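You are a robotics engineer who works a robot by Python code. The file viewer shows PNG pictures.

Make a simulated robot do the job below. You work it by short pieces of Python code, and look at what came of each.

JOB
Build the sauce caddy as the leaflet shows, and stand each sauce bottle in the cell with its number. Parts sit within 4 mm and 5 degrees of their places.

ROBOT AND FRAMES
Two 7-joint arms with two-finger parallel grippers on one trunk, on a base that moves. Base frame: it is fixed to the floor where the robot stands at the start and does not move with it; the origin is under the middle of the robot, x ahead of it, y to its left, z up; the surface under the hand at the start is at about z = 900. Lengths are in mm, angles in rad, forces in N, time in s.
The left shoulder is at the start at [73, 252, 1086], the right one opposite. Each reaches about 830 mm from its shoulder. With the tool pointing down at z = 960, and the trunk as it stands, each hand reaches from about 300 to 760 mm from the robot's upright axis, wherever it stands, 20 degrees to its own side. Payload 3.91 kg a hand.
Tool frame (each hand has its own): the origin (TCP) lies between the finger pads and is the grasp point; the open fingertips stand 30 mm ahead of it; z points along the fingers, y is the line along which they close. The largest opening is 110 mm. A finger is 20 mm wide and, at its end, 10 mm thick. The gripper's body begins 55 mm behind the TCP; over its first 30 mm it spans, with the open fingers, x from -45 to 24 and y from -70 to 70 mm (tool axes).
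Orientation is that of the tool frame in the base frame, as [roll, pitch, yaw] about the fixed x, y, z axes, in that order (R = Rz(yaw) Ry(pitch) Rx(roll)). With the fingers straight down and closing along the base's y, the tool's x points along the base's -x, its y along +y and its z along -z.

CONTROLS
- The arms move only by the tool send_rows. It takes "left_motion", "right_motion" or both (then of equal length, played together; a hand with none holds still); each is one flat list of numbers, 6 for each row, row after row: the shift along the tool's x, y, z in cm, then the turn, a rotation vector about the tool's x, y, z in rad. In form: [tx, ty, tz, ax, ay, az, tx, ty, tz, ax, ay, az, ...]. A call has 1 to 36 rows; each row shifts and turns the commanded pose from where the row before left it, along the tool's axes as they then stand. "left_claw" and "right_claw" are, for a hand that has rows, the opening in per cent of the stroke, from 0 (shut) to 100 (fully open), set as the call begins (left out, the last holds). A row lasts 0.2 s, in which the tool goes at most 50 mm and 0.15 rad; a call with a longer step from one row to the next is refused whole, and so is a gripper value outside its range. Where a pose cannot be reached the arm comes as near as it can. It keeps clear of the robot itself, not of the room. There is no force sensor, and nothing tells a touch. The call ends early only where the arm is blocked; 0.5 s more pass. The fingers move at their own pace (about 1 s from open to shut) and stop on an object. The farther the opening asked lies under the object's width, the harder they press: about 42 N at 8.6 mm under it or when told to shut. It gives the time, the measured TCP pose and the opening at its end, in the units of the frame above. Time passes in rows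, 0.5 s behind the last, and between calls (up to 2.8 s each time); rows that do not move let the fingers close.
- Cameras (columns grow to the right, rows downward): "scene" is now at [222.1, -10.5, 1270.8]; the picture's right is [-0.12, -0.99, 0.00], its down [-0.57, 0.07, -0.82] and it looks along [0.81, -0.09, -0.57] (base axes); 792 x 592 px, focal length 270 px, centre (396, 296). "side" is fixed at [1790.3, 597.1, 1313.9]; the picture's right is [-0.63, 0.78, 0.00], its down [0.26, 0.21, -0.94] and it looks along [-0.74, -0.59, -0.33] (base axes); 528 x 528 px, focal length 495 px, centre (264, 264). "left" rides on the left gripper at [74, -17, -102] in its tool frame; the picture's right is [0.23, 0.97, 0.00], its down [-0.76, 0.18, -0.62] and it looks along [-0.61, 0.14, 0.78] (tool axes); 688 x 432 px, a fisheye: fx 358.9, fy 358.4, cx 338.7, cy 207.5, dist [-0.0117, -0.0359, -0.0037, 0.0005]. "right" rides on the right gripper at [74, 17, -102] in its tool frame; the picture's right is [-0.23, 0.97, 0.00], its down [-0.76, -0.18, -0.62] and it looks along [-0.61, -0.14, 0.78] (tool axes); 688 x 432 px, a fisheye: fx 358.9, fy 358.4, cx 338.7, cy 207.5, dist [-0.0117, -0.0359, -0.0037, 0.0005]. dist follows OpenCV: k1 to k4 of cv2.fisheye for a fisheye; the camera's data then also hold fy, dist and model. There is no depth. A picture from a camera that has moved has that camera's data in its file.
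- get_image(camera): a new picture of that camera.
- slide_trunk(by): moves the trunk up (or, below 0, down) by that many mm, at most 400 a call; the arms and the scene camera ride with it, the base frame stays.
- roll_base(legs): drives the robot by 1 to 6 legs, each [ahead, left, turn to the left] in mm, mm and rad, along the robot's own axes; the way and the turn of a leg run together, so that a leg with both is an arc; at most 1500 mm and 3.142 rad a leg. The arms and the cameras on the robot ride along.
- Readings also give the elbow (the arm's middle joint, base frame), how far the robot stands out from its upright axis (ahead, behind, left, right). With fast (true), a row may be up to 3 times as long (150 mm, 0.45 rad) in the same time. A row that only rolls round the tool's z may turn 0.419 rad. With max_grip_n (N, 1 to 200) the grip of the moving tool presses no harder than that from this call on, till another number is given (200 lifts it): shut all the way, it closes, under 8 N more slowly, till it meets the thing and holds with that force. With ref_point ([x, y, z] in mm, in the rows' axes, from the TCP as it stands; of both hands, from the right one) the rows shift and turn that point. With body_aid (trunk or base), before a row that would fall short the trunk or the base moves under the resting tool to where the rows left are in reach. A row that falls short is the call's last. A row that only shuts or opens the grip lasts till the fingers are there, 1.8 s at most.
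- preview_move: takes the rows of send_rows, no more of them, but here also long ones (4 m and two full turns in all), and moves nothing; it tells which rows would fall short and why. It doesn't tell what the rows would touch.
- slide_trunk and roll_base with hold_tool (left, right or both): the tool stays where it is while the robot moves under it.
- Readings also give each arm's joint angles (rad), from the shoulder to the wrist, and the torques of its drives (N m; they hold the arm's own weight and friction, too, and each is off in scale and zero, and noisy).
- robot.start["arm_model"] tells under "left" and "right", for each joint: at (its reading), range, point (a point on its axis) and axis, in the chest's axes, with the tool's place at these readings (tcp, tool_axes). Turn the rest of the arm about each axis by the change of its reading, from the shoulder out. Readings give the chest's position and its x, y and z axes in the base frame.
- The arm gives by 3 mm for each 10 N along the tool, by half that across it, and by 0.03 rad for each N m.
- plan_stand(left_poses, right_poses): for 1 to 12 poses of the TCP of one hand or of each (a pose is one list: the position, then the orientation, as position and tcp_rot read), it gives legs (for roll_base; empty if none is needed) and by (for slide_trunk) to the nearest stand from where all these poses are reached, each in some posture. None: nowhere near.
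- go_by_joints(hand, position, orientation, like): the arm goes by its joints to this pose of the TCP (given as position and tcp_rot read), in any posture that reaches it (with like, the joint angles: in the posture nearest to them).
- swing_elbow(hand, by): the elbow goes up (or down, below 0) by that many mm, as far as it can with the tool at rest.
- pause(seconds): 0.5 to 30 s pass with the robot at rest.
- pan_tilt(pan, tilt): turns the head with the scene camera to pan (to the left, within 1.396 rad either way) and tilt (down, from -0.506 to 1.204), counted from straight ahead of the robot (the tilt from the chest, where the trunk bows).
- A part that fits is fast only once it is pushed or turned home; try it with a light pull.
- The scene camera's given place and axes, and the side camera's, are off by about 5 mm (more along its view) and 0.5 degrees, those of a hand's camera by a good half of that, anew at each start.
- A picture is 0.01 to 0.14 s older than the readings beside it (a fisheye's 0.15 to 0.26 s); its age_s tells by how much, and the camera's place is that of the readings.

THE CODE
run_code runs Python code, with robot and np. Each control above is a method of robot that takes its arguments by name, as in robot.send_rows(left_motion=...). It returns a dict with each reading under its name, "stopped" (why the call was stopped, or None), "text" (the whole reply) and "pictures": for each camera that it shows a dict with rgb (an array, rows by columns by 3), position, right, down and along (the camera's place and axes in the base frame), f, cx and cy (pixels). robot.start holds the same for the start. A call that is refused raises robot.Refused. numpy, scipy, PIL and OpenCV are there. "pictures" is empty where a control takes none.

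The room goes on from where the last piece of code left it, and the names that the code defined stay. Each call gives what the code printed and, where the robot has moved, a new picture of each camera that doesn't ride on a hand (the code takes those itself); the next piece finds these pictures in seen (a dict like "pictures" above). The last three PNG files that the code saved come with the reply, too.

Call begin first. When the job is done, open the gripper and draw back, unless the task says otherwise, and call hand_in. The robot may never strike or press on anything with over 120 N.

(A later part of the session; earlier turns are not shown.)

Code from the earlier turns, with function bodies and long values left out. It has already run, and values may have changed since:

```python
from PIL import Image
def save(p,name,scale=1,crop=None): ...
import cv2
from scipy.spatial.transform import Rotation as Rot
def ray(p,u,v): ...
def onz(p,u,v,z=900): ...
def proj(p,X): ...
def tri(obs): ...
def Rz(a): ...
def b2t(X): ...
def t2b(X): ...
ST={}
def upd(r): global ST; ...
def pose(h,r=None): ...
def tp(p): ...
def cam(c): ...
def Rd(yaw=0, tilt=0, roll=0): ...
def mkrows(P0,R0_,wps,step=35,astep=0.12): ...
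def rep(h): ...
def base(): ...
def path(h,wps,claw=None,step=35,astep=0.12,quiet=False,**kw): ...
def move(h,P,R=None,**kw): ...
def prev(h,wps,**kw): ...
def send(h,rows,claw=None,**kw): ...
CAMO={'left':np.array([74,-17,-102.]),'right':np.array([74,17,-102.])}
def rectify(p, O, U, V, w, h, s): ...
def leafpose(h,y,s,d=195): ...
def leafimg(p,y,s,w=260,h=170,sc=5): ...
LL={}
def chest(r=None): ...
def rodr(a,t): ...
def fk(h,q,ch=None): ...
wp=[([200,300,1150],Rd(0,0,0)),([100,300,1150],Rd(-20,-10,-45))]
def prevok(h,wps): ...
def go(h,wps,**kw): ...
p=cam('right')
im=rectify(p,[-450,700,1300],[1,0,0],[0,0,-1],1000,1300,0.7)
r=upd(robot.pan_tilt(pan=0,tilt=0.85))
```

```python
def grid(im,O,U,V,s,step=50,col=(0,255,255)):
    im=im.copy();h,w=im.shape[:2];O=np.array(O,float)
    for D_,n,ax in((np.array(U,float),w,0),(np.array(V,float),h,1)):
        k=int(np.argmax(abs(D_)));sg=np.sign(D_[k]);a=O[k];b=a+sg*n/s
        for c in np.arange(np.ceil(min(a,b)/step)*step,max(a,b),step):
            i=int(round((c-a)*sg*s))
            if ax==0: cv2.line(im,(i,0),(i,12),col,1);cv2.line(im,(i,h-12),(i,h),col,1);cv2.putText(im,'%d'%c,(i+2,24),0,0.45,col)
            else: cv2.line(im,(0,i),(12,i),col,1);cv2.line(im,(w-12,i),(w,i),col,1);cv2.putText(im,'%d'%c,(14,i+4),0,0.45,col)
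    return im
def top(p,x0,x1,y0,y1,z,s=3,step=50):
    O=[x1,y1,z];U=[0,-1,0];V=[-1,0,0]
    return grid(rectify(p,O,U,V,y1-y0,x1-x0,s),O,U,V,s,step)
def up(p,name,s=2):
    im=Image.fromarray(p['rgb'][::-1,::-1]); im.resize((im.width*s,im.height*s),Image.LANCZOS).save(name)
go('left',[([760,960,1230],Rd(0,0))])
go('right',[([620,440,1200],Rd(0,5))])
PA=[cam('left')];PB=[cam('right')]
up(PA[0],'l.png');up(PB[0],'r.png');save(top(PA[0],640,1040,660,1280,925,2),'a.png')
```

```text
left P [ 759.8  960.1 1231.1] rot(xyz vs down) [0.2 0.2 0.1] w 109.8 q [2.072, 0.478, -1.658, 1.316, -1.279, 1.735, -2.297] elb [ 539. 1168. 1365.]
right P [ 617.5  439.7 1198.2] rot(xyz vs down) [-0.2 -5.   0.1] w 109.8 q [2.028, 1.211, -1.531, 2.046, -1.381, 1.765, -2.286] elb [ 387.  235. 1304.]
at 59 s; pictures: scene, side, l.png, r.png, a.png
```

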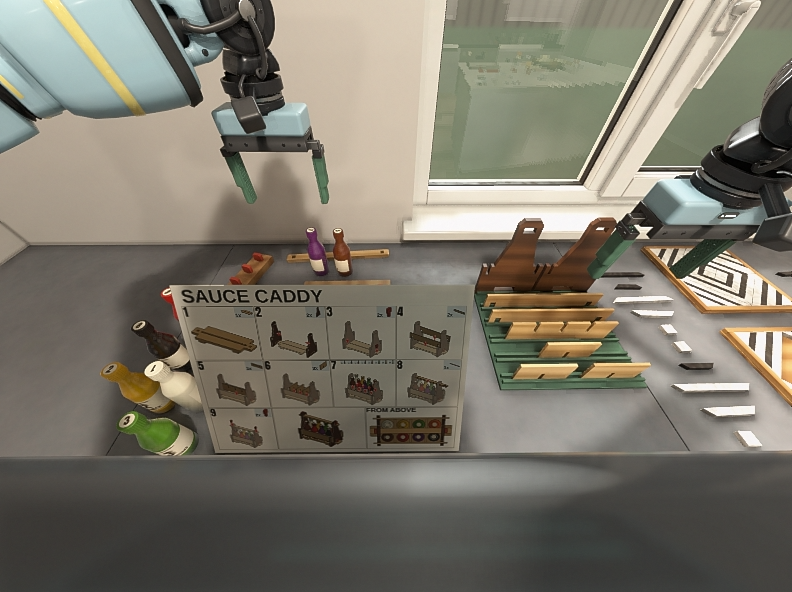

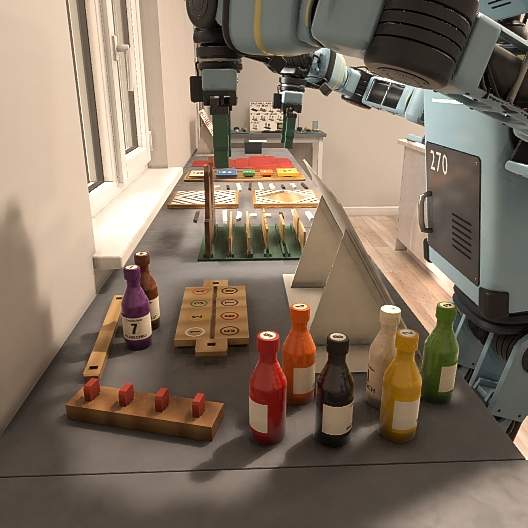

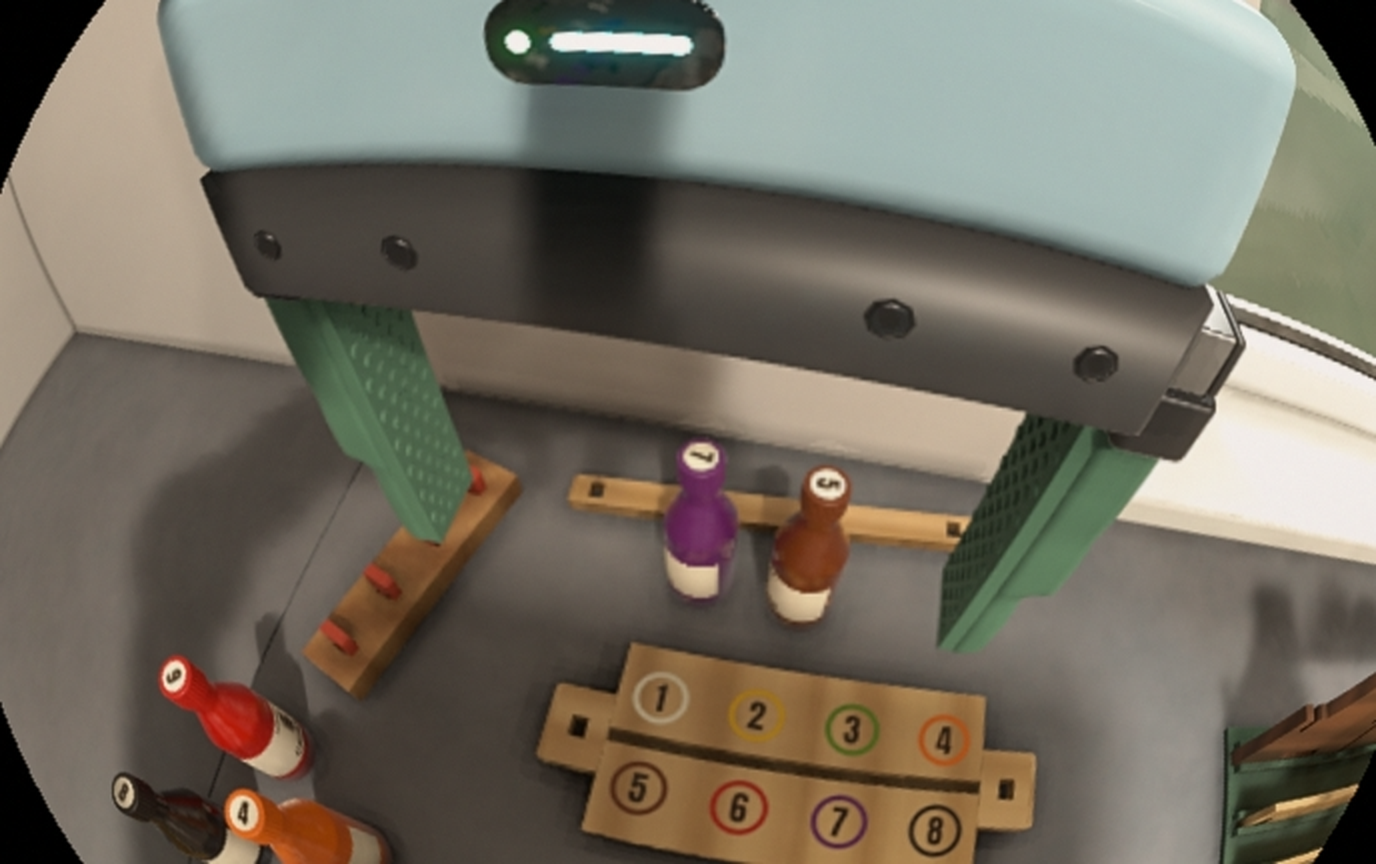

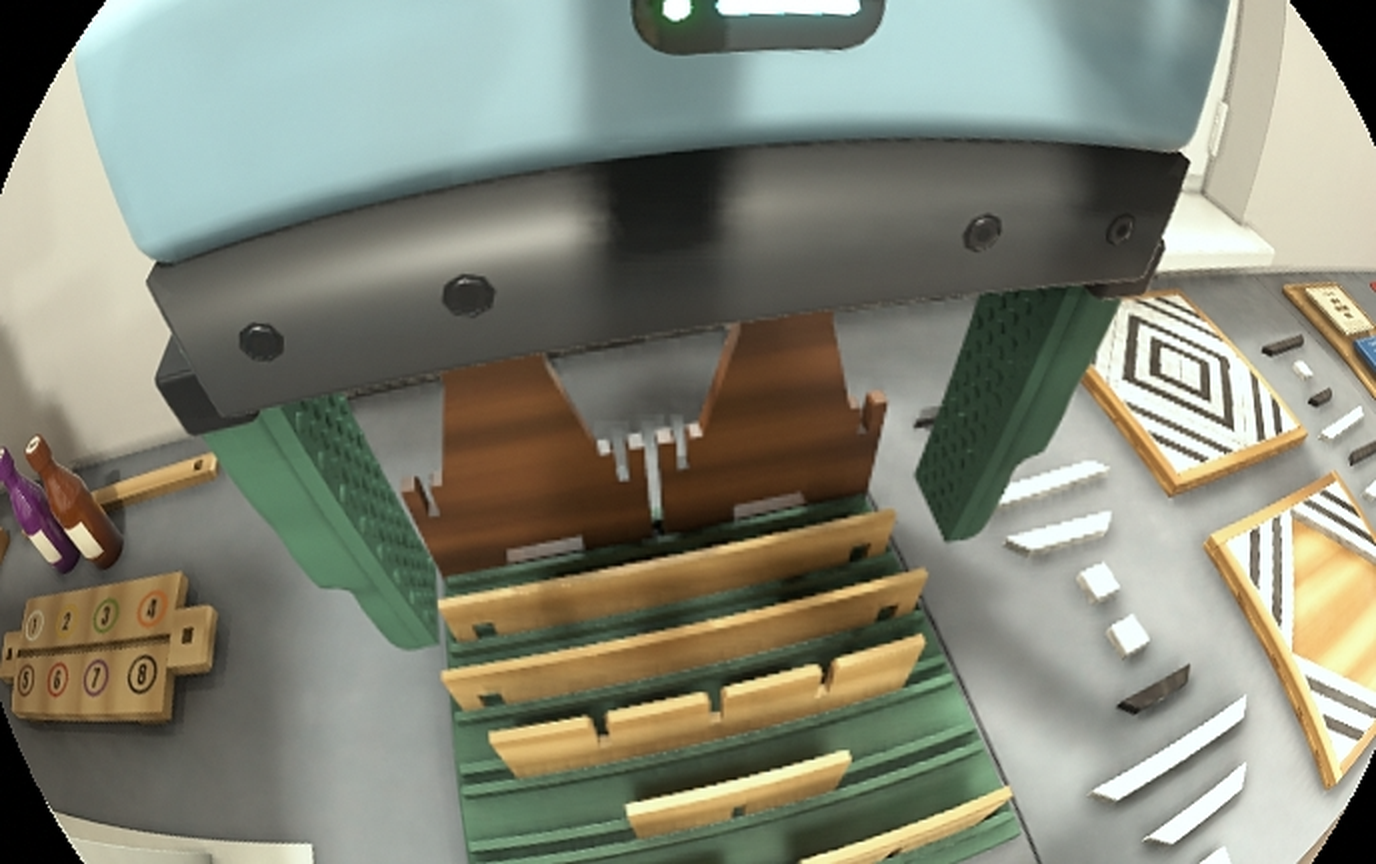

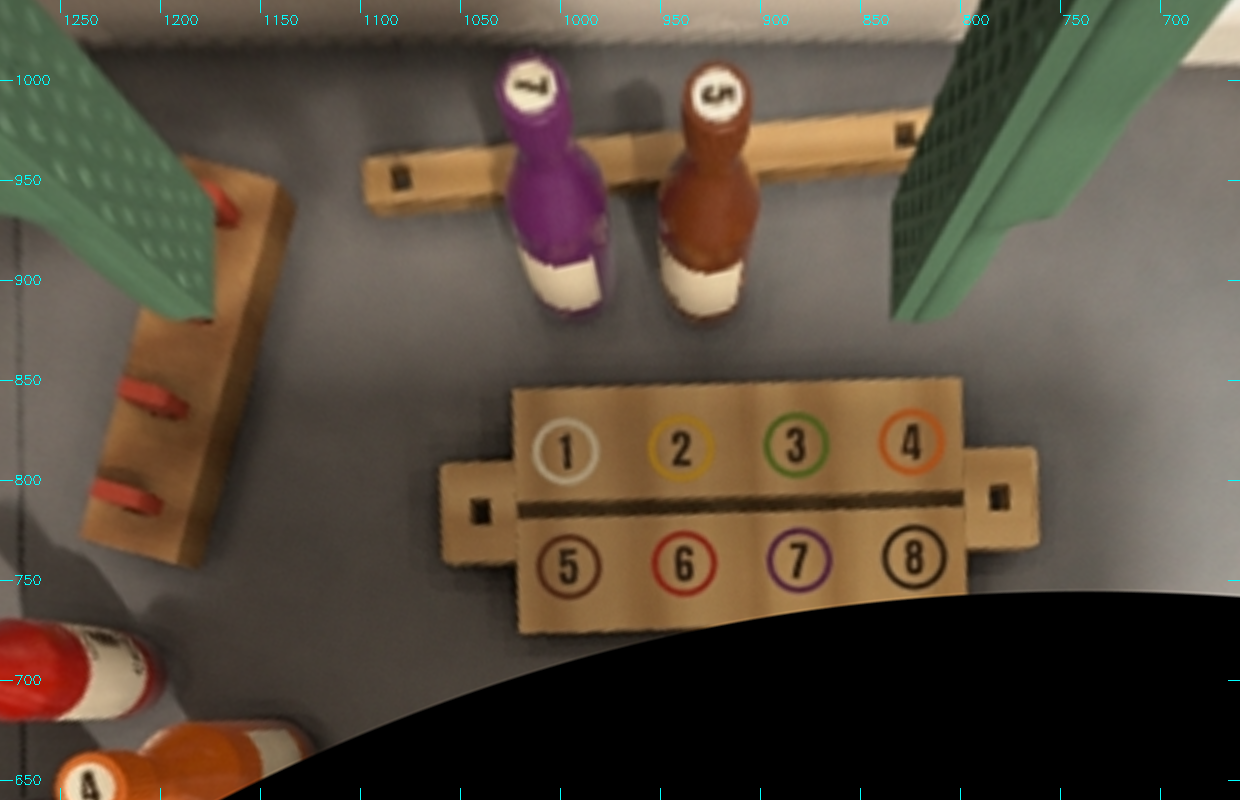

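```python
def cam(c):
    r=robot.get_image(camera=c); p=tp(r['pictures'][c]); p['name']=c
    if c in('left','right'): p['tcp']=pose(c); p['q']=ST[c+'_joint angles']
    return p
def look(h,T,R,d,ang=22):
    v=R@np.array([-np.sin(np.radians(ang)),(0.12 if h=='left' else -0.12),np.cos(np.radians(ang))]);v/=np.linalg.norm(v)
    return np.array(T,float)-v*d-R@CAMO[h],R
T0=[788,911,925]
for y,t,ro,d in[(0,-10,0,300),(45,-5,0,300),(90,0,0,300),(135,0,0,300),(180,0,0,300),(90,20,0,300),(90,-20,0,300),(45,0,20,300),(-35,-10,0,300)]:
    P,R=look('left',T0,Rd(y,t,ro),d);print(y,t,ro,P,P+R@CAMO['left'],P-R[:,2]*190)
PA=[cam('left')]
p=PA[0];P,R=p['tcp'];print(R.T@(p['position']-P),R.T@p['right'],R.T@p['down'],R.T@p['along'])
```

```text
0 -10 0 [ 781.23  892.26 1103.05] [ 726.07  875.26 1216.35] [ 814.23  892.26 1290.17]
45 -5 0 [ 785.51  882.01 1101.79] [ 751.69  824.15 1209.85] [ 797.22  893.72 1291.06]
90 0 0 [ 806.74  873.42 1099.17] [ 823.74  799.42 1201.17] [ 806.74  873.42 1289.17]
135 0 0 [ 827.83  897.68 1099.17] [ 892.17  857.37 1201.17] [ 827.83  897.68 1289.17]
180 0 0 [ 825.58  929.74 1099.17] [ 899.58  946.74 1201.17] [ 825.58  929.74 1289.17]
90 20 0 [ 806.74  816.11 1075.82] [ 823.74  711.69 1146.36] [ 806.74  751.13 1254.36]
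90 -20 0 [ 806.74  935.26 1101.52] [ 823.74  900.6  1222.68] [ 806.74 1000.24 1280.07]
45 0 20 [ 731.76  914.09 1095.08] [ 666.06  875.14 1196.74] [ 685.81  960.05 1273.62]
-35 -10 0 [ 771.71  899.53 1103.05] [ 716.77  917.24 1216.35] [ 798.73  880.6  1290.17]
[  73.64  -16.21 -104.76] [ 0.23  0.97 -0.  ] [-0.76  0.18 -0.62] [-0.61  0.14  0.78]
at 59 s; pictures: none, as the robot has not moved
```

```python
for i in range(3):
    r=upd(robot.pause(seconds=0.5))
    for h in('left','right'):
        p=cam(h);P,R=p['tcp'];print(h,P,R.T@(p['position']-P),(R.T@p['along']).round(4)*100,p['age_s'])
    base()
print(robot.get_image(camera='left').keys())
```

```text
left [ 759.91  960.06 1231.1 ] [  73.67  -16.27 -104.69] [-60.55  14.1   78.32] 0.167
right [ 617.41  439.91 1198.6 ] [  73.46   17.47 -102.52] [-60.57 -14.11  78.3 ] 0.218
base [239.9 785.2] hd 0.006 trunk [-510.0, 4.0] chest [ 229.  786. 1260.] head [0.0, 0.848] t 59.2
left [ 759.91  960.06 1231.1 ] [  73.91  -16.7  -104.51] [-60.68  14.38  78.17] 0.177
right [ 618.19  440.96 1198.7 ] [  74.25   16.56 -102.58] [-60.59 -14.12  78.28] 0.195
base [239.8 785.2] hd 0.006 trunk [-510.0, 4.0] chest [ 229.  786. 1260.] head [0.0, 0.848] t 59.7
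left [ 759.91  960.06 1231.1 ] [  73.99  -16.64 -104.51] [-60.69  14.38  78.16] 0.188
right [ 618.19  440.96 1198.7 ] [  74.25   16.56 -102.58] [-60.59 -14.12  78.28] 0.206
base [239.8 785.2] hd 0.006 trunk [-510.0, 4.0] chest [ 229.  786. 1260.] head [0.0, 0.848] t 60.2
dict_keys(['stopped', 'text', 'taken', 'pictures'])
at 60 s; pictures: scene, side
```

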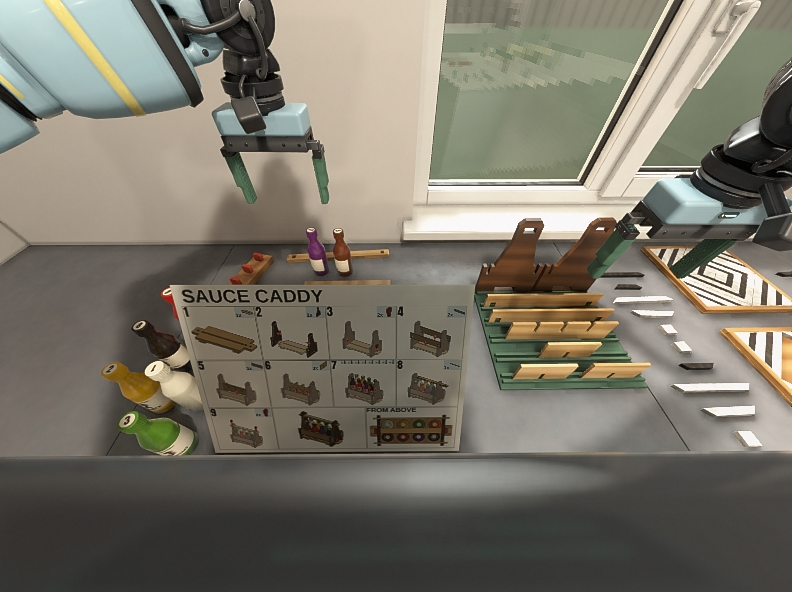

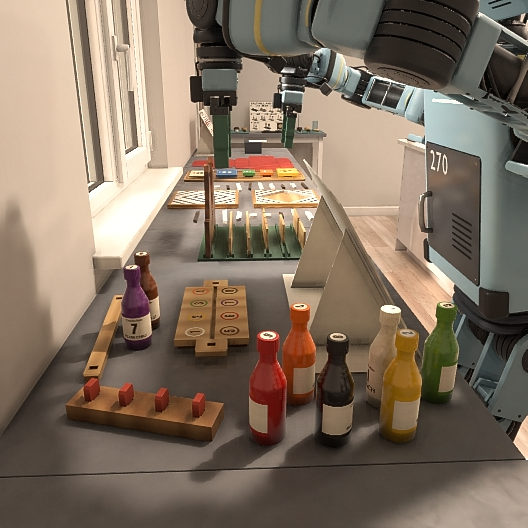

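```python
def snap(h,wait=0.5):
    if wait: upd(robot.pause(seconds=wait))
    return cam(h)
def segdist(a,b,c,d,n=25):
    A=a+np.linspace(0,1,n)[:,None]*(b-a);d_=d-c
    t=np.clip((A-c)@d_/(d_@d_),0,1);return np.linalg.norm(A-(c+t[:,None]*d_),axis=1).min()
LT=(np.array([593,673,1167.]),np.array([585,1095,1167.]))
def clr(h,q=None,ch=None):
    P,R,pts,axs=fk(h,ST[h+'_joint angles'] if q is None else q,ch)
    c=P+R@CAMO[h]
    return dict(upper=round(segdist(pts[1],pts[3],*LT)),fore=round(segdist(pts[3],pts[5],*LT)),hand=round(segdist(pts[5],P,*LT)),cam=round(segdist(c,pts[6],*LT)))
CL=[]
for y,t,ro,d in[(0,-10,0,300),(-30,-10,0,310),(45,-5,0,300),(45,0,12,310),(90,0,0,300),(90,15,0,310),(90,-20,0,300),(135,0,0,300),(170,0,0,300)]:
    P,R=look('left',T0,Rd(y,t,ro),d)
    if prevok('left',[(P,R)]):
        path('left',[(P,R)]); CL.append(snap('left')); print(clr('left'))
def mont(ims,name,cols=3,sc=1):
    h,w=ims[0].shape[:2];rows=-(-len(ims)//cols);M=np.zeros((rows*h,cols*w,3),np.uint8)
    for i,im in enumerate(ims): M[i//cols*h:i//cols*h+h,i%cols*w:i%cols*w+w]=im
    save(M,name,sc)
mont([top(p,700,880,740,1080,925,1.5) for p in CL],'a.png')
```

```text
left P [ 782.2  891.8 1102. ] rot(xyz vs down) [0.4 9.6 0.1] w 109.8 q [1.829, 0.241, -1.703, 1.051, -1.3, 1.662, -2.34] elb [ 577. 1085. 1293.]
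{'upper': 127, 'fore': 126, 'hand': 200, 'cam': 144}
left P [ 769.6  896.9 1111.3] rot(xyz vs down) [ -0.3   9.9 -30.1] w 109.8 q [1.866, 0.257, -1.724, 1.131, -1.325, 1.695, -2.81] elb [ 572. 1095. 1304.]
{'upper': 138, 'fore': 137, 'hand': 187, 'cam': 138}
left P [ 785.2  882.9 1103.1] rot(xyz vs down) [ 0.1  5.  45.1] w 109.8 q [1.885, 0.288, -1.77, 1.164, -1.274, 1.497, -1.513] elb [ 574. 1108. 1306.]
{'upper': 140, 'fore': 139, 'hand': 202, 'cam': 168}
left P [ 744.8  894.8 1111.1] rot(xyz vs down) [-12.   -0.2  45.1] w 109.8 q [1.944, 0.524, -1.772, 1.637, -1.442, 1.276, -1.26] elb [ 546. 1181. 1322.]
{'upper': 176, 'fore': 146, 'hand': 146, 'cam': 110}
left P [ 806.2  875.1 1099.1] rot(xyz vs down) [ 0.   0.1 90.2] w 109.8 q [1.908, 0.208, -1.84, 1.072, -1.29, 1.468, -0.747] elb [ 577. 1078. 1312.]
{'upper': 145, 'fore': 144, 'hand': 217, 'cam': 227}
left P [ 806.4  822.5 1090.8] rot(xyz vs down) [ -0.  -14.7  90. ] w 109.8 q [1.887, -0.101, -1.932, 0.766, -1.353, 1.628, -0.754] elb [ 574.  977. 1306.]
{'upper': 137, 'fore': 134, 'hand': 217, 'cam': 223}
left P [ 806.9  934.2 1101.5] rot(xyz vs down) [-0.4 19.7 90. ] w 109.8 q [1.824, 0.515, -1.693, 1.232, -1.192, 1.314, -0.901] elb [ 553. 1172. 1288.]
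{'upper': 148, 'fore': 128, 'hand': 219, 'cam': 228}
left P [ 826.9  897.6 1100.5] rot(xyz vs down) [  0.2   0.  134.9] w 109.8 q [1.913, 0.194, -1.894, 0.953, -1.239, 1.463, -0.08] elb [ 576. 1076. 1314.]
{'upper': 147, 'fore': 146, 'hand': 238, 'cam': 248}
left P [ 830.6  922.5 1100.6] rot(xyz vs down) [ -0.2  -0.1 170.4] w 109.8 q [1.93, 0.237, -1.936, 0.976, -1.22, 1.443, 0.506] elb [ 575. 1089. 1317.]
{'upper': 151, 'fore': 149, 'hand': 241, 'cam': 250}
at 79 s; pictures: scene, side, a.png
```

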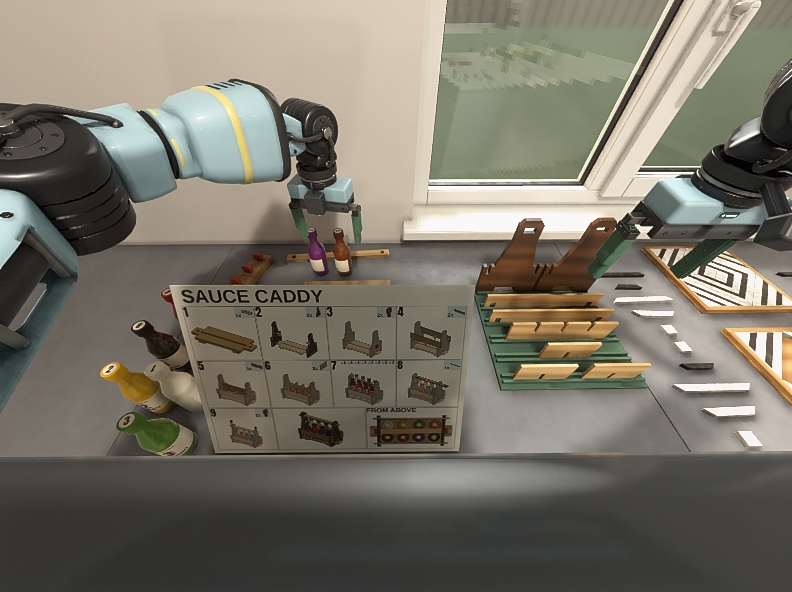

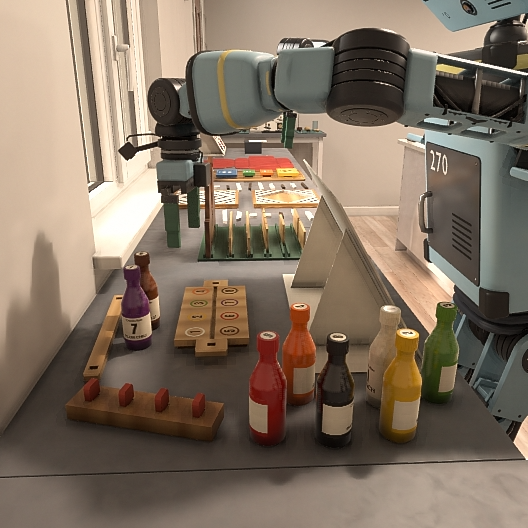

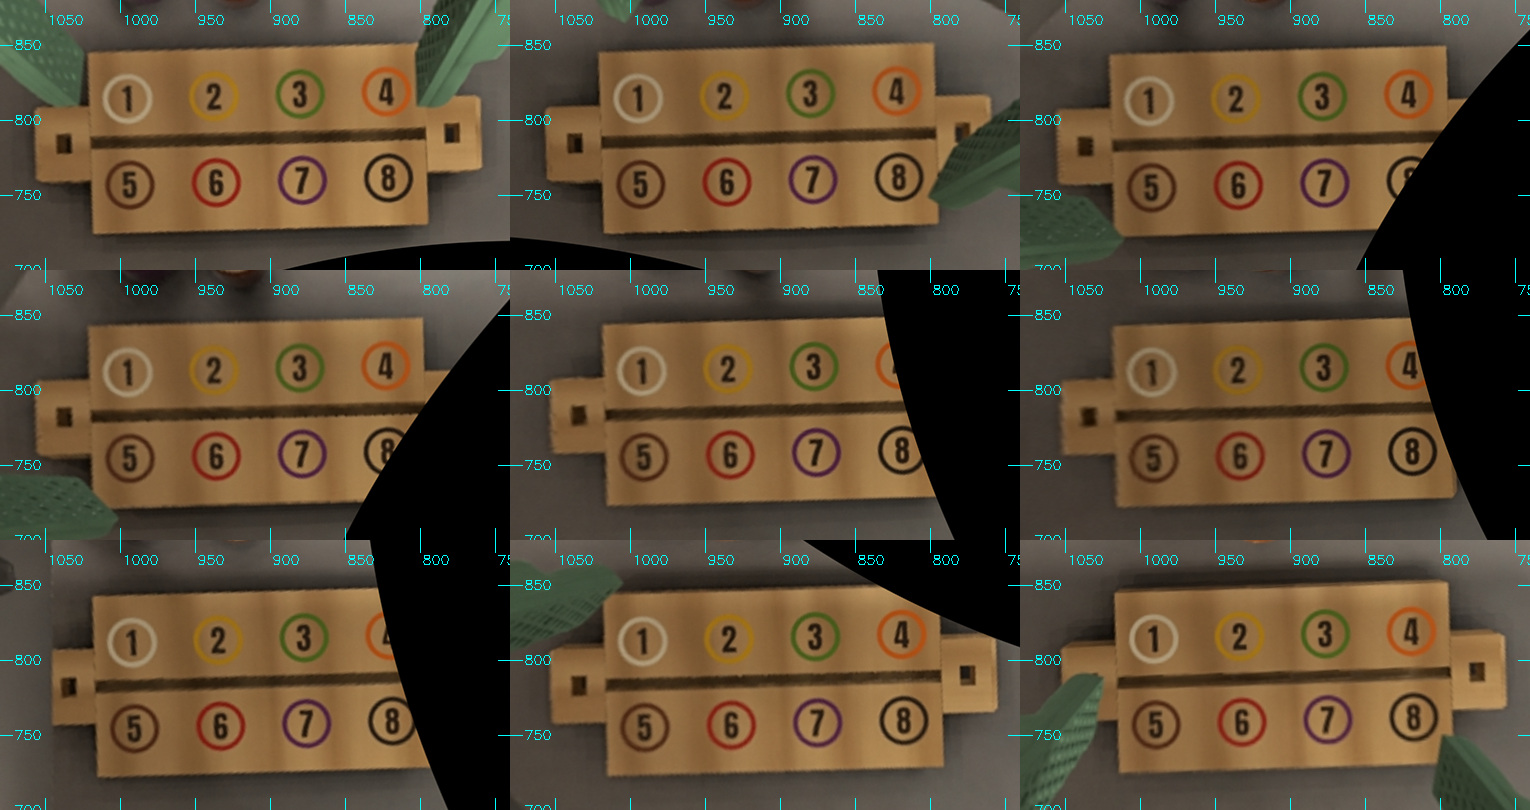

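```python
from scipy.optimize import least_squares
C0=np.array([[814.5,995.5],[816,938],[817.5,880.5],[819,823],[757,994],[758.5,936.5],[760,879],[761.5,821.5]])
def patch(p,c,z,half,s=4,yaw=0):
    U=Rz(yaw)@np.array([0,-1.,0]);V=Rz(yaw)@np.array([-1.,0,0])
    return rectify(p,np.array([c[0],c[1],z])-U*half-V*half,U,V,2*half,2*half,s)
def hp(im):
    g=im.astype(np.float32)+8; g=np.log(g); return g-cv2.GaussianBlur(g,(0,0),14)
TPL=[hp(patch(CL[1],c,925,28))[32:-32,32:-32] for c in C0]
def findring(p,i,c,z=925,yaw=0,half=34):
    im=patch(p,c,z,half,4,yaw)
    res=cv2.matchTemplate(hp(im),TPL[i],cv2.TM_CCOEFF_NORMED)
    _,mx,_,(a,b)=cv2.minMaxLoc(res)
    if not(0<a<res.shape[1]-1 and 0<b<res.shape[0]-1): return None,0
    da=0.5*(res[b,a-1]-res[b,a+1])/(res[b,a-1]-2*res[b,a]+res[b,a+1]);db=0.5*(res[b-1,a]-res[b+1,a])/(res[b-1,a]-2*res[b,a]+res[b+1,a])
    if (im[b:b+160,a:a+160].sum(2)==0).any(): return None,0
    U=Rz(yaw)@np.array([0,-1.,0]);V=Rz(yaw)@np.array([-1.,0,0])
    X=np.array([c[0],c[1],z])+U*((a+da)/4+20-half)+V*((b+db)/4+20-half)
    return proj(p,X),mx
def corr(p,x):
    q=dict(p);M=np.stack([p['right'],p['down'],p['along']],1)
    U_,_,Vt=np.linalg.svd(M);M=U_@Vt
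    q['position']=p['position']+M@x[:3];M2=M@Rot.from_rotvec(x[3:6]).as_matrix()
    q['right'],q['down'],q['along']=M2.T
    return q
def collect(ps):
    ob=[]
    for k,p in enumerate(ps):
        for i in range(8):
            uv,m=findring(p,i,C0[i])
            if uv is not None and m>0.7: ob.append((k,i,uv))
    return ob
psL=CL+PA
obL=collect(psL);print(len(obL))
def resid(x,ps,ob):
    X=np.c_[x[6:22].reshape(8,2),np.full(8,x[22])];qs=[corr(p,x[:6]) for p in ps]
    return np.concatenate([proj(qs[k],X[i])-uv for k,i,uv in ob])
x0=np.r_[np.zeros(6),C0.ravel(),925]
s=least_squares(resid,x0,args=(psL,obL),x_scale=np.r_[1,1,1,.003,.003,.003,np.ones(17)])
print(s.x[:3],np.degrees(s.x[3:6]),s.x[6:22].reshape(8,2),s.x[22],'rms',np.sqrt(np.mean(s.fun**2)))
cov=np.linalg.inv(s.jac.T@s.jac)*np.mean(s.fun**2);print(np.sqrt(np.diag(cov))[[0,1,2,22]])
rr=s.fun.reshape(-1,2)
for k,p in enumerate(psL):
    m=[j for j,o in enumerate(obL) if o[0]==k];P,R=p['tcp']
    print(k,len(m),rr[m].mean(0),rr[m].std(0),R.T@(p['position']-P),100*R.T@p['along'])
```

```text
70
[-1.91  2.43 -5.69] [ 0.19  0.08 -0.46] [[813.85 995.8 ]
 [815.81 937.13]
 [817.72 878.37]
 [819.83 819.69]
 [755.07 993.93]
 [757.04 935.17]
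 [758.99 876.4 ]
 [761.06 817.67]] 924.1863439005255 rms 0.43796234319550864
[1.21 0.83 1.54 0.35]
0 8 [ 0.01 -0.51] [0.1  0.07] [  73.78  -16.86 -103.89] [-60.7   13.94  78.23]
1 8 [0.18 0.1 ] [0.05 0.06] [  73.81  -15.69 -104.54] [-60.7   14.18  78.2 ]
2 7 [0.42 0.44] [0.21 0.27] [  75.7   -17.41 -105.78] [-60.92  14.15  78.03]
3 7 [-0.86 -0.68] [0.17 0.12] [  73.09  -15.61 -104.19] [-60.61  14.15  78.26]
4 6 [0.63 0.38] [0.04 0.05] [  74.15  -17.49 -103.39] [-60.58  14.08  78.3 ]
5 6 [-0.14 -0.12] [0.14 0.1 ] [  72.52  -17.7  -104.46] [-60.58  14.14  78.3 ]
6 6 [-0.54  0.75] [0.11 0.08] [  73.27  -16.66 -104.32] [-60.72  14.04  78.21]
7 7 [-0.01 -0.5 ] [0.19 0.04] [  74.27  -17.78 -104.87] [-60.71  13.98  78.23]
8 8 [0.24 0.24] [0.11 0.18] [  74.37  -17.79 -101.97] [-60.89  14.24  78.03]
9 7 [-0.    0.06] [0.08 0.07] [  73.64  -16.21 -104.76] [-60.5   14.09  78.36]
at 79 s; pictures: none, as the robot has not moved
```

```python
def cam(c):
    r=robot.get_image(camera=c); p=tp(r['pictures'][c]); p['name']=c; p['ST']={k:v for k,v in ST.items() if k not in('pictures','text')}
    if c in('left','right'): p['tcp']=pose(c); p['q']=ST[c+'_joint angles']
    return p
for y,t,ro,d,ang in[(170,0,0,450,22),(135,0,0,450,15),(90,0,0,470,30),(45,0,0,460,15),(0,0,0,450,15),(0,-10,0,400,32)]:
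    P,R=look('left',T0,Rd(y,t,ro),d,ang);print(P)
    if P[0]>700 and prevok('left',[(P,R)]):
        path('left',[(P,R)]); CL.append(snap('left')); print(clr('left'))
psL=CL+PA
obL=collect(psL);print(len(obL))
s=least_squares(resid,x0,args=(psL,obL),x_scale=np.r_[1,1,1,.003,.003,.003,np.ones(17)])
print(s.x[:3],np.degrees(s.x[3:6]),s.x[6:22].reshape(8,2),s.x[22],'rms',np.sqrt(np.mean(s.fun**2)))
cov=np.linalg.inv(s.jac.T@s.jac)*np.mean(s.fun**2);print(np.sqrt(np.diag(cov))[[0,1,2,22]])
rr=s.fun.reshape(-1,2)
for k,p in enumerate(psL):
    m=[j for j,o in enumerate(obL) if o[0]==k];P,R=p['tcp']
    ex=''
    if 'ST' in p:
        Pf,Rf,_,_=fk('left',p['q'],chest(p['ST']));ex=Rf.T@(p['position']-Pf)
    print(k,len(m),rr[m].mean(0),rr[m].std(0),R.T@(p['position']-P),ex)
```

```text
[ 886.31  930.85 1237.26]
PREVIEW: left hand would fall short: row 3 (row 3: the arm is stretched; short by 44.0 mm and 0.0 rad; no clear posture reaches the last pose from here; it does with the base 100.0 mm ahead and 0.0 to the left; it does with the tool turned by [-0.454, -0.262, 0.0] rad about the base axes; with body_aid the robot looks for a place from which the rows are in reach)
[ 843.33  907.45 1254.57]
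left P [ 844.1  909.4 1253.8] rot(xyz vs down) [  0.3   0.  134.7] w 109.8 q [2.066, 0.01, -1.81, 0.466, -1.199, 1.789, -0.339] elb [ 563. 1013. 1368.]
{'upper': 196, 'fore': 201, 'hand': 269, 'cam': 338}
[ 827.    751.67 1227.13]
PREVIEW: left hand would fall short: row 4, 5, 6 (row 4: the arm is stretched; short by 28.0 mm and 0.122 rad; no clear posture reaches the last pose from here; it does with the base 100.0 mm ahead and 0.0 to the left; it does with the tool turned by [-0.401, -0.349, 0.0] rad about the base axes; with body_aid the robot looks for a place from which the rows are in reach)
[ 783.47  853.01 1264.16]
left P [ 781.6  850.6 1263.2] rot(xyz vs down) [-0.1 -0.1 45. ] w 109.8 q [2.117, 0.136, -1.677, 0.956, -1.215, 1.759, -1.527] elb [ 558. 1054. 1387.]
{'upper': 211, 'fore': 219, 'hand': 214, 'cam': 248}
[ 746.36  874.38 1254.57]
left P [ 747.   876.2 1253.9] rot(xyz vs down) [-0.1  0.2  0. ] w 109.8 q [2.094, 0.295, -1.613, 1.239, -1.239, 1.756, -2.173] elb [ 556. 1107. 1376.]
{'upper': 207, 'fore': 213, 'hand': 179, 'cam': 206}
[ 694.39  880.34 1179.93]
92
[-1.04  1.12 -5.28] [-0.   -0.18 -0.13] [[814.37 995.36]
 [815.91 936.82]
 [817.4  878.22]
 [819.01 819.78]
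 [755.73 993.9 ]
 [757.28 935.28]
 [758.82 876.68]
 [760.51 817.99]] 924.1953495833791 rms 0.5260883087938717
[0.52 0.36 1.15 0.41]
0 8 [-0.05 -0.49] [0.14 0.1 ] [  73.78  -16.86 -103.89] 
1 8 [0.18 0.07] [0.07 0.1 ] [  73.81  -15.69 -104.54] 
2 7 [0.4  0.41] [0.24 0.34] [  75.7   -17.41 -105.78] 
3 7 [-0.86 -0.75] [0.15 0.1 ] [  73.09  -15.61 -104.19] 
4 6 [0.63 0.34] [0.06 0.09] [  74.15  -17.49 -103.39] 
5 6 [-0.11 -0.2 ] [0.14 0.04] [  72.52  -17.7  -104.46] 
6 6 [-0.54  0.71] [0.12 0.08] [  73.27  -16.66 -104.32] 
7 7 [ 0.03 -0.51] [0.19 0.07] [  74.27  -17.78 -104.87] 
8 8 [0.28 0.29] [0.1  0.14] [  74.37  -17.79 -101.97] 
9 7 [-0.18  0.51] [0.18 0.13] [  73.25  -17.52 -103.05] [  74.68  -17.97 -104.4 ]
10 7 [-0.81 -0.66] [0.14 0.14] [  72.16  -14.89 -104.19] [  72.14  -15.65 -104.63]
11 8 [1.11 0.38] [0.35 0.19] [  72.59  -17.64 -101.57] [  72.6   -16.38 -102.97]
12 7 [-0.31  0.  ] [0.08 0.04] [  73.64  -16.21 -104.76]
at 88 s; pictures: scene, side
```

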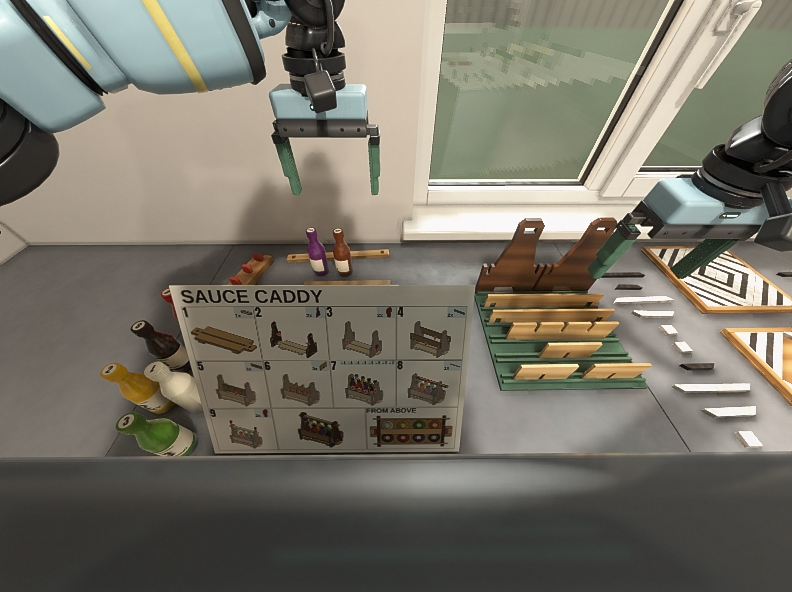

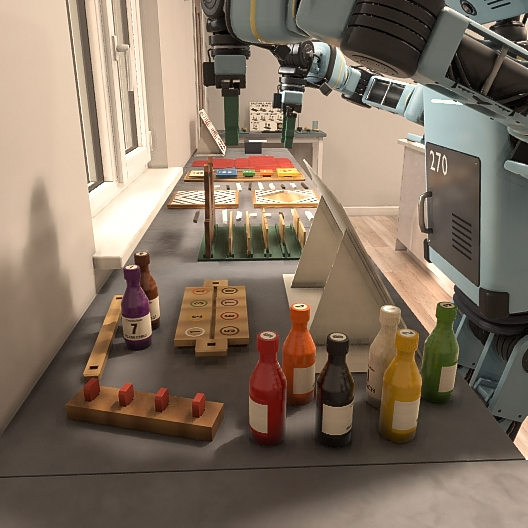

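```python
def orth(M):
    U_,_,Vt=np.linalg.svd(M);return U_@Vt
def camM(p): return orth(np.stack([p['right'],p['down'],p['along']],1))
MO={};MR={}
MO['left']=np.mean([p['tcp'][1].T@(p['position']-p['tcp'][0]) for p in psL],0)
MR['left']=orth(np.mean([p['tcp'][1].T@camM(p) for p in psL],0));print(MO,MR['left'].round(4)*100)
def blend(p,wp,wr):
    h=p['name'];P,R=p['tcp'];q=dict(p)
    M1=camM(p);M2=R@MR[h];M=orth((1-wr)*M1+wr*M2)
    q['position']=(1-wp)*p['position']+wp*(P+R@MO[h]);q['right'],q['down'],q['along']=M.T
    return q
for wp_,wr in[(0,0),(1,1),(0.5,0.5),(0,1),(1,0),(0.5,0),(0.3,0),(0.3,0.3),(0.7,0.3),(0.5,1)]:
    ps=[blend(p,wp_,wr) for p in psL]
    s=least_squares(resid,x0,args=(ps,obL),x_scale=np.r_[1,1,1,.003,.003,.003,np.ones(17)])
    print(wp_,wr,s.x[:3],np.degrees(s.x[3:6]),s.x[6:8],s.x[20:23],'rms',np.sqrt(np.mean(s.fun**2)).round(3))
```

```text
{'left': array([  73.58,  -16.86, -103.92])} [[ 22.75 -76.18 -60.66]
 [ 97.38  17.84  14.11]
 [  0.08 -62.28  78.24]]
0 0 [-1.04  1.12 -5.28] [-0.   -0.18 -0.13] [814.37 995.36] [760.51 817.99 924.2 ] rms 0.526
1 1 [-1.13  1.62 -8.75] [-0.13 -0.26  0.11] [814.71 994.96] [759.5  817.36 926.25] rms 0.629
0.5 0.5 [-1.07  1.36 -6.67] [-0.05 -0.22 -0.01] [814.51 995.08] [760.03 817.77 925.21] rms 0.402
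0 1 [-1.58  3.64 -5.39] [ 0.32 -0.17  0.09] [814.8  995.14] [760.35 818.29 925.42] rms 0.594
1 0 [-0.61 -0.9  -8.72] [-0.46 -0.26 -0.12] [814.27 995.2 ] [759.66 817.04 925.03] rms 0.545
0.5 0 [-0.81  0.11 -6.73] [-0.22 -0.22 -0.13] [814.3  995.21] [760.1  817.59 924.61] rms 0.4
0.3 0 [-0.9   0.51 -6.08] [-0.13 -0.2  -0.13] [814.32 995.25] [760.27 817.77 924.44] rms 0.42
0.3 0.3 [-1.05  1.26 -6.03] [-0.03 -0.2  -0.06] [814.45 995.17] [760.23 817.88 924.8 ] rms 0.407
0.7 0.3 [-0.88  0.45 -7.4 ] [-0.21 -0.23 -0.05] [814.41 995.1 ] [759.89 817.5  925.13] rms 0.421
0.5 1 [-1.34  2.63 -6.79] [ 0.11 -0.22  0.1 ] [814.73 994.98] [759.95 817.9  925.83] rms 0.497
at 88 s; pictures: none, as the robot has not moved
```

```python
XC={'left':np.r_[-1.05,1.3,-6.3,np.radians([-0.04,-0.21,-0.04])]}
def toolcam(h,x):
    p=dict(CL[0]);p['position']=MO[h].copy();p['right'],p['down'],p['along']=MR[h].T
    return corr(p,x)
def fingerpic(p,h,x,w=109.8):
    tc=toolcam(h,x);ims=[]
    for sg in(1,-1):
        pts=[[a,sg*(w/2+b),30] for a in(10,-10) for b in(0,10)]
        uv=proj(tc,pts);c=uv.mean(0).astype(int);S_=10
        im=cv2.resize(p['rgb'][c[1]-35:c[1]+35,c[0]-35:c[0]+35],None,fx=S_,fy=S_,interpolation=cv2.INTER_CUBIC)
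        for u in uv: cv2.circle(im,tuple(((u-c+35+0.5)*S_).astype(int)),4,(255,0,0),-1)
        uv=proj(toolcam(h,np.zeros(6)),pts)
        for u in uv: cv2.circle(im,tuple(((u-c+35+0.5)*S_).astype(int)),4,(0,0,255),-1)
        ims.append(im)
    return ims
mont(fingerpic(robot.start['pictures']['left'],'left',XC['left']) if 'rgb' in robot.start['pictures']['left'] else fingerpic(LL['d'],'left',XC['left']),'a.png',2)
```

```text
at 88 s; pictures: a.png
```

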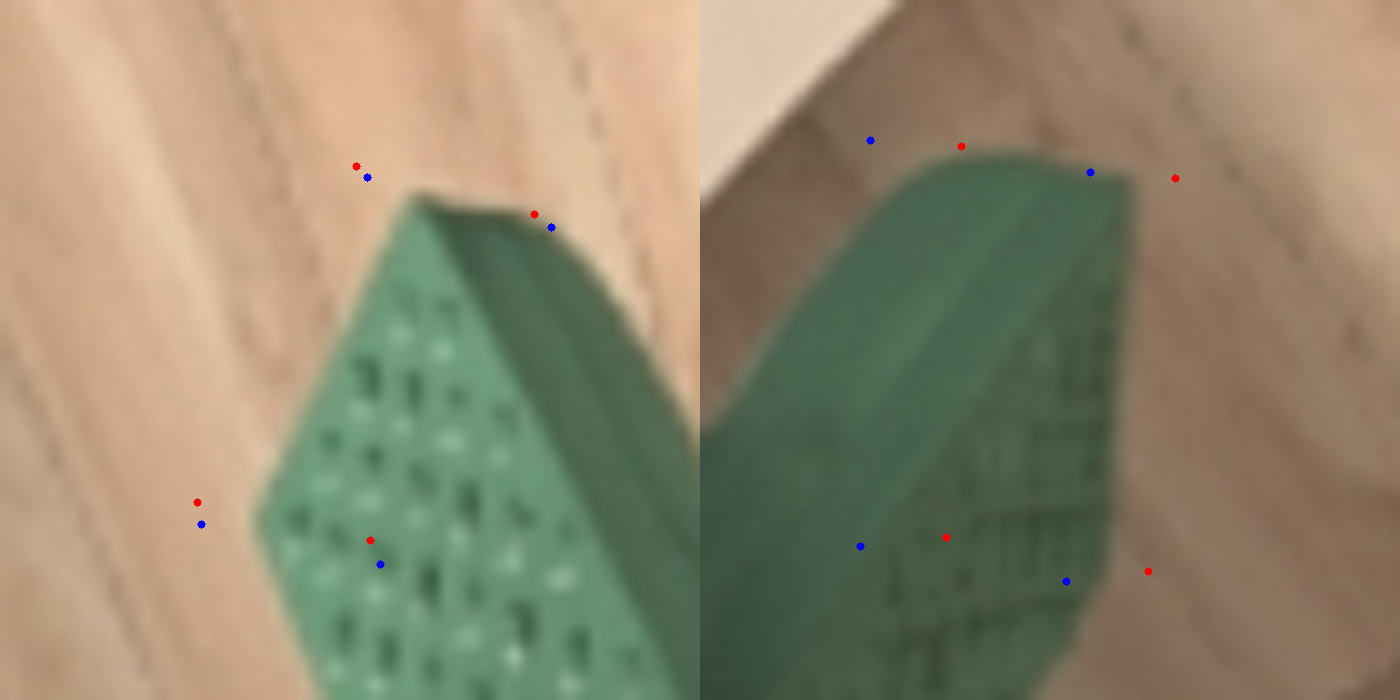

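```python
def grip(h,w,n=3,**kw):
    r=send(h,[[0]*6]*n,claw=w/110*100,**kw); return ST[h+'_width']
FP={'left':[]}
go('left',[([700,1000,1260],Rd(0,25))])
ims=[]
for w in(110,70,30,0):
    grip('left',w,5);p=snap('left');p['w']=ST['left_width'];FP['left'].append(p);print(p['w'])
    ims+=[cv2.resize(i,None,fx=.5,fy=.5,interpolation=cv2.INTER_AREA) for i in fingerpic(p,'left',XC['left'],p['w'])]
mont(ims,'a.png',4)
grip('left',110,5)
```

```text
left P [ 698.4 1000.  1261.3] rot(xyz vs down) [ -0.  -25.   -0.3] w 109.8 q [2.192, 0.826, -1.618, 1.944, -1.545, 1.545, -2.03] elb [ 471. 1264. 1373.]
109.8
70.1
29.7
0.0
at 100 s; pictures: scene, side, a.png
```

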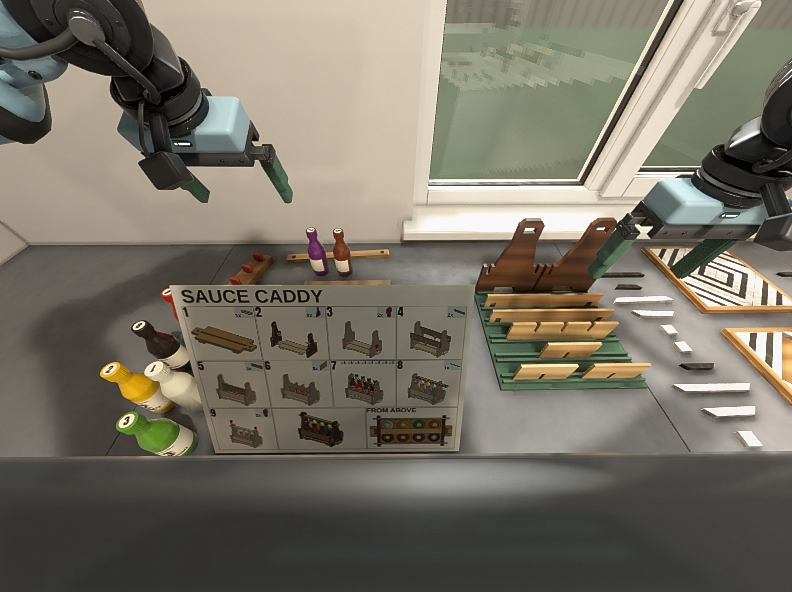

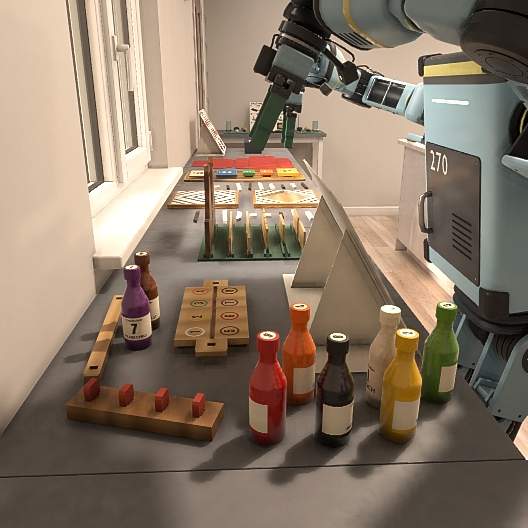

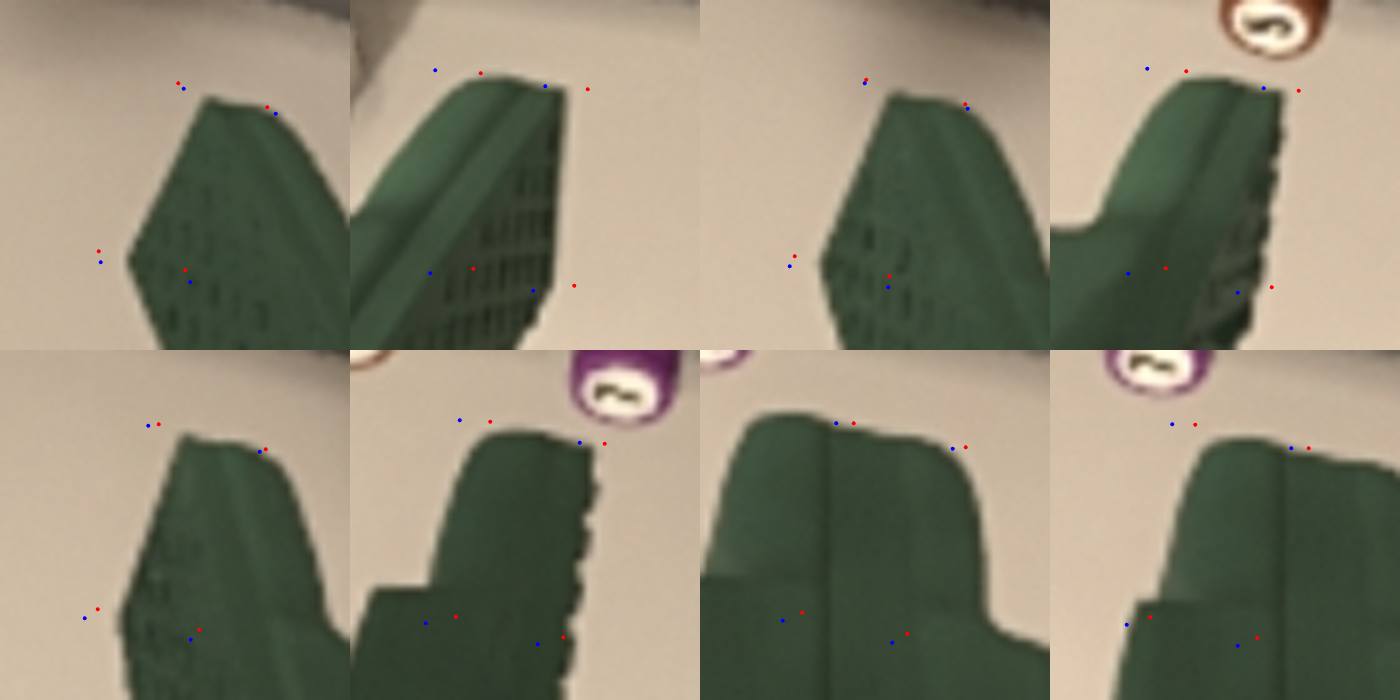

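```python
def fitmount(ps,ob,depth=None,fixX=None,x0_=None):
    def f(x):
        r=resid(x,ps,ob)
        if depth is not None: r=np.r_[r,(x[2]-depth[0])/depth[1]*1.2]
        if fixX is not None: r=np.r_[r,(x[6:]-fixX)/0.3]
        return r
    return least_squares(f,x0,x_scale=np.r_[1,1,1,.003,.003,.003,np.ones(17)])
s=fitmount([blend(p,.5,.4) for p in psL],obL,(-4.5,0.7));print(s.x[:3],np.degrees(s.x[3:6]),s.x[6:22].reshape(8,2),s.x[22])
XC['left']=s.x[:6].copy();RINGS=s.x[6:].copy()
def cal(p): return corr(blend(p,.5,.4),XC[p['name']])
Ds=tp(seen['side']);save(Ds,'d.png',5,(380,30,528,400))
for uv in[(420,215),(424,60),(428,260),(440,275)]:
    o,d=ray(Ds,*uv);print(uv,[ (o+d*(y-o[1])/d[1]).round(0) for y in(650,785,940)])
```

```text
[-0.92  1.03 -4.65] [ 0.01 -0.22 -0.04] [[814.33 994.65]
 [815.75 936.35]
 [817.12 877.99]
 [818.71 819.8 ]
 [755.94 993.3 ]
 [757.38 934.93]
 [758.8  876.57]
 [760.19 818.22]] 924.8470788791761
(420, 215) [array([ 322.,  650., 1040.]), array([ 372.,  785., 1074.]), array([ 429.,  940., 1113.])]
(424, 60) [array([ 349.,  650., 1369.]), array([ 395.,  785., 1362.]), array([ 448.,  940., 1355.])]
(428, 260) [array([291., 650., 930.]), array([345., 785., 978.]), array([ 406.,  940., 1032.])]
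(440, 275) [array([258., 650., 892.]), array([315., 785., 944.]), array([ 382.,  940., 1004.])]
at 100 s; pictures: d.png
```

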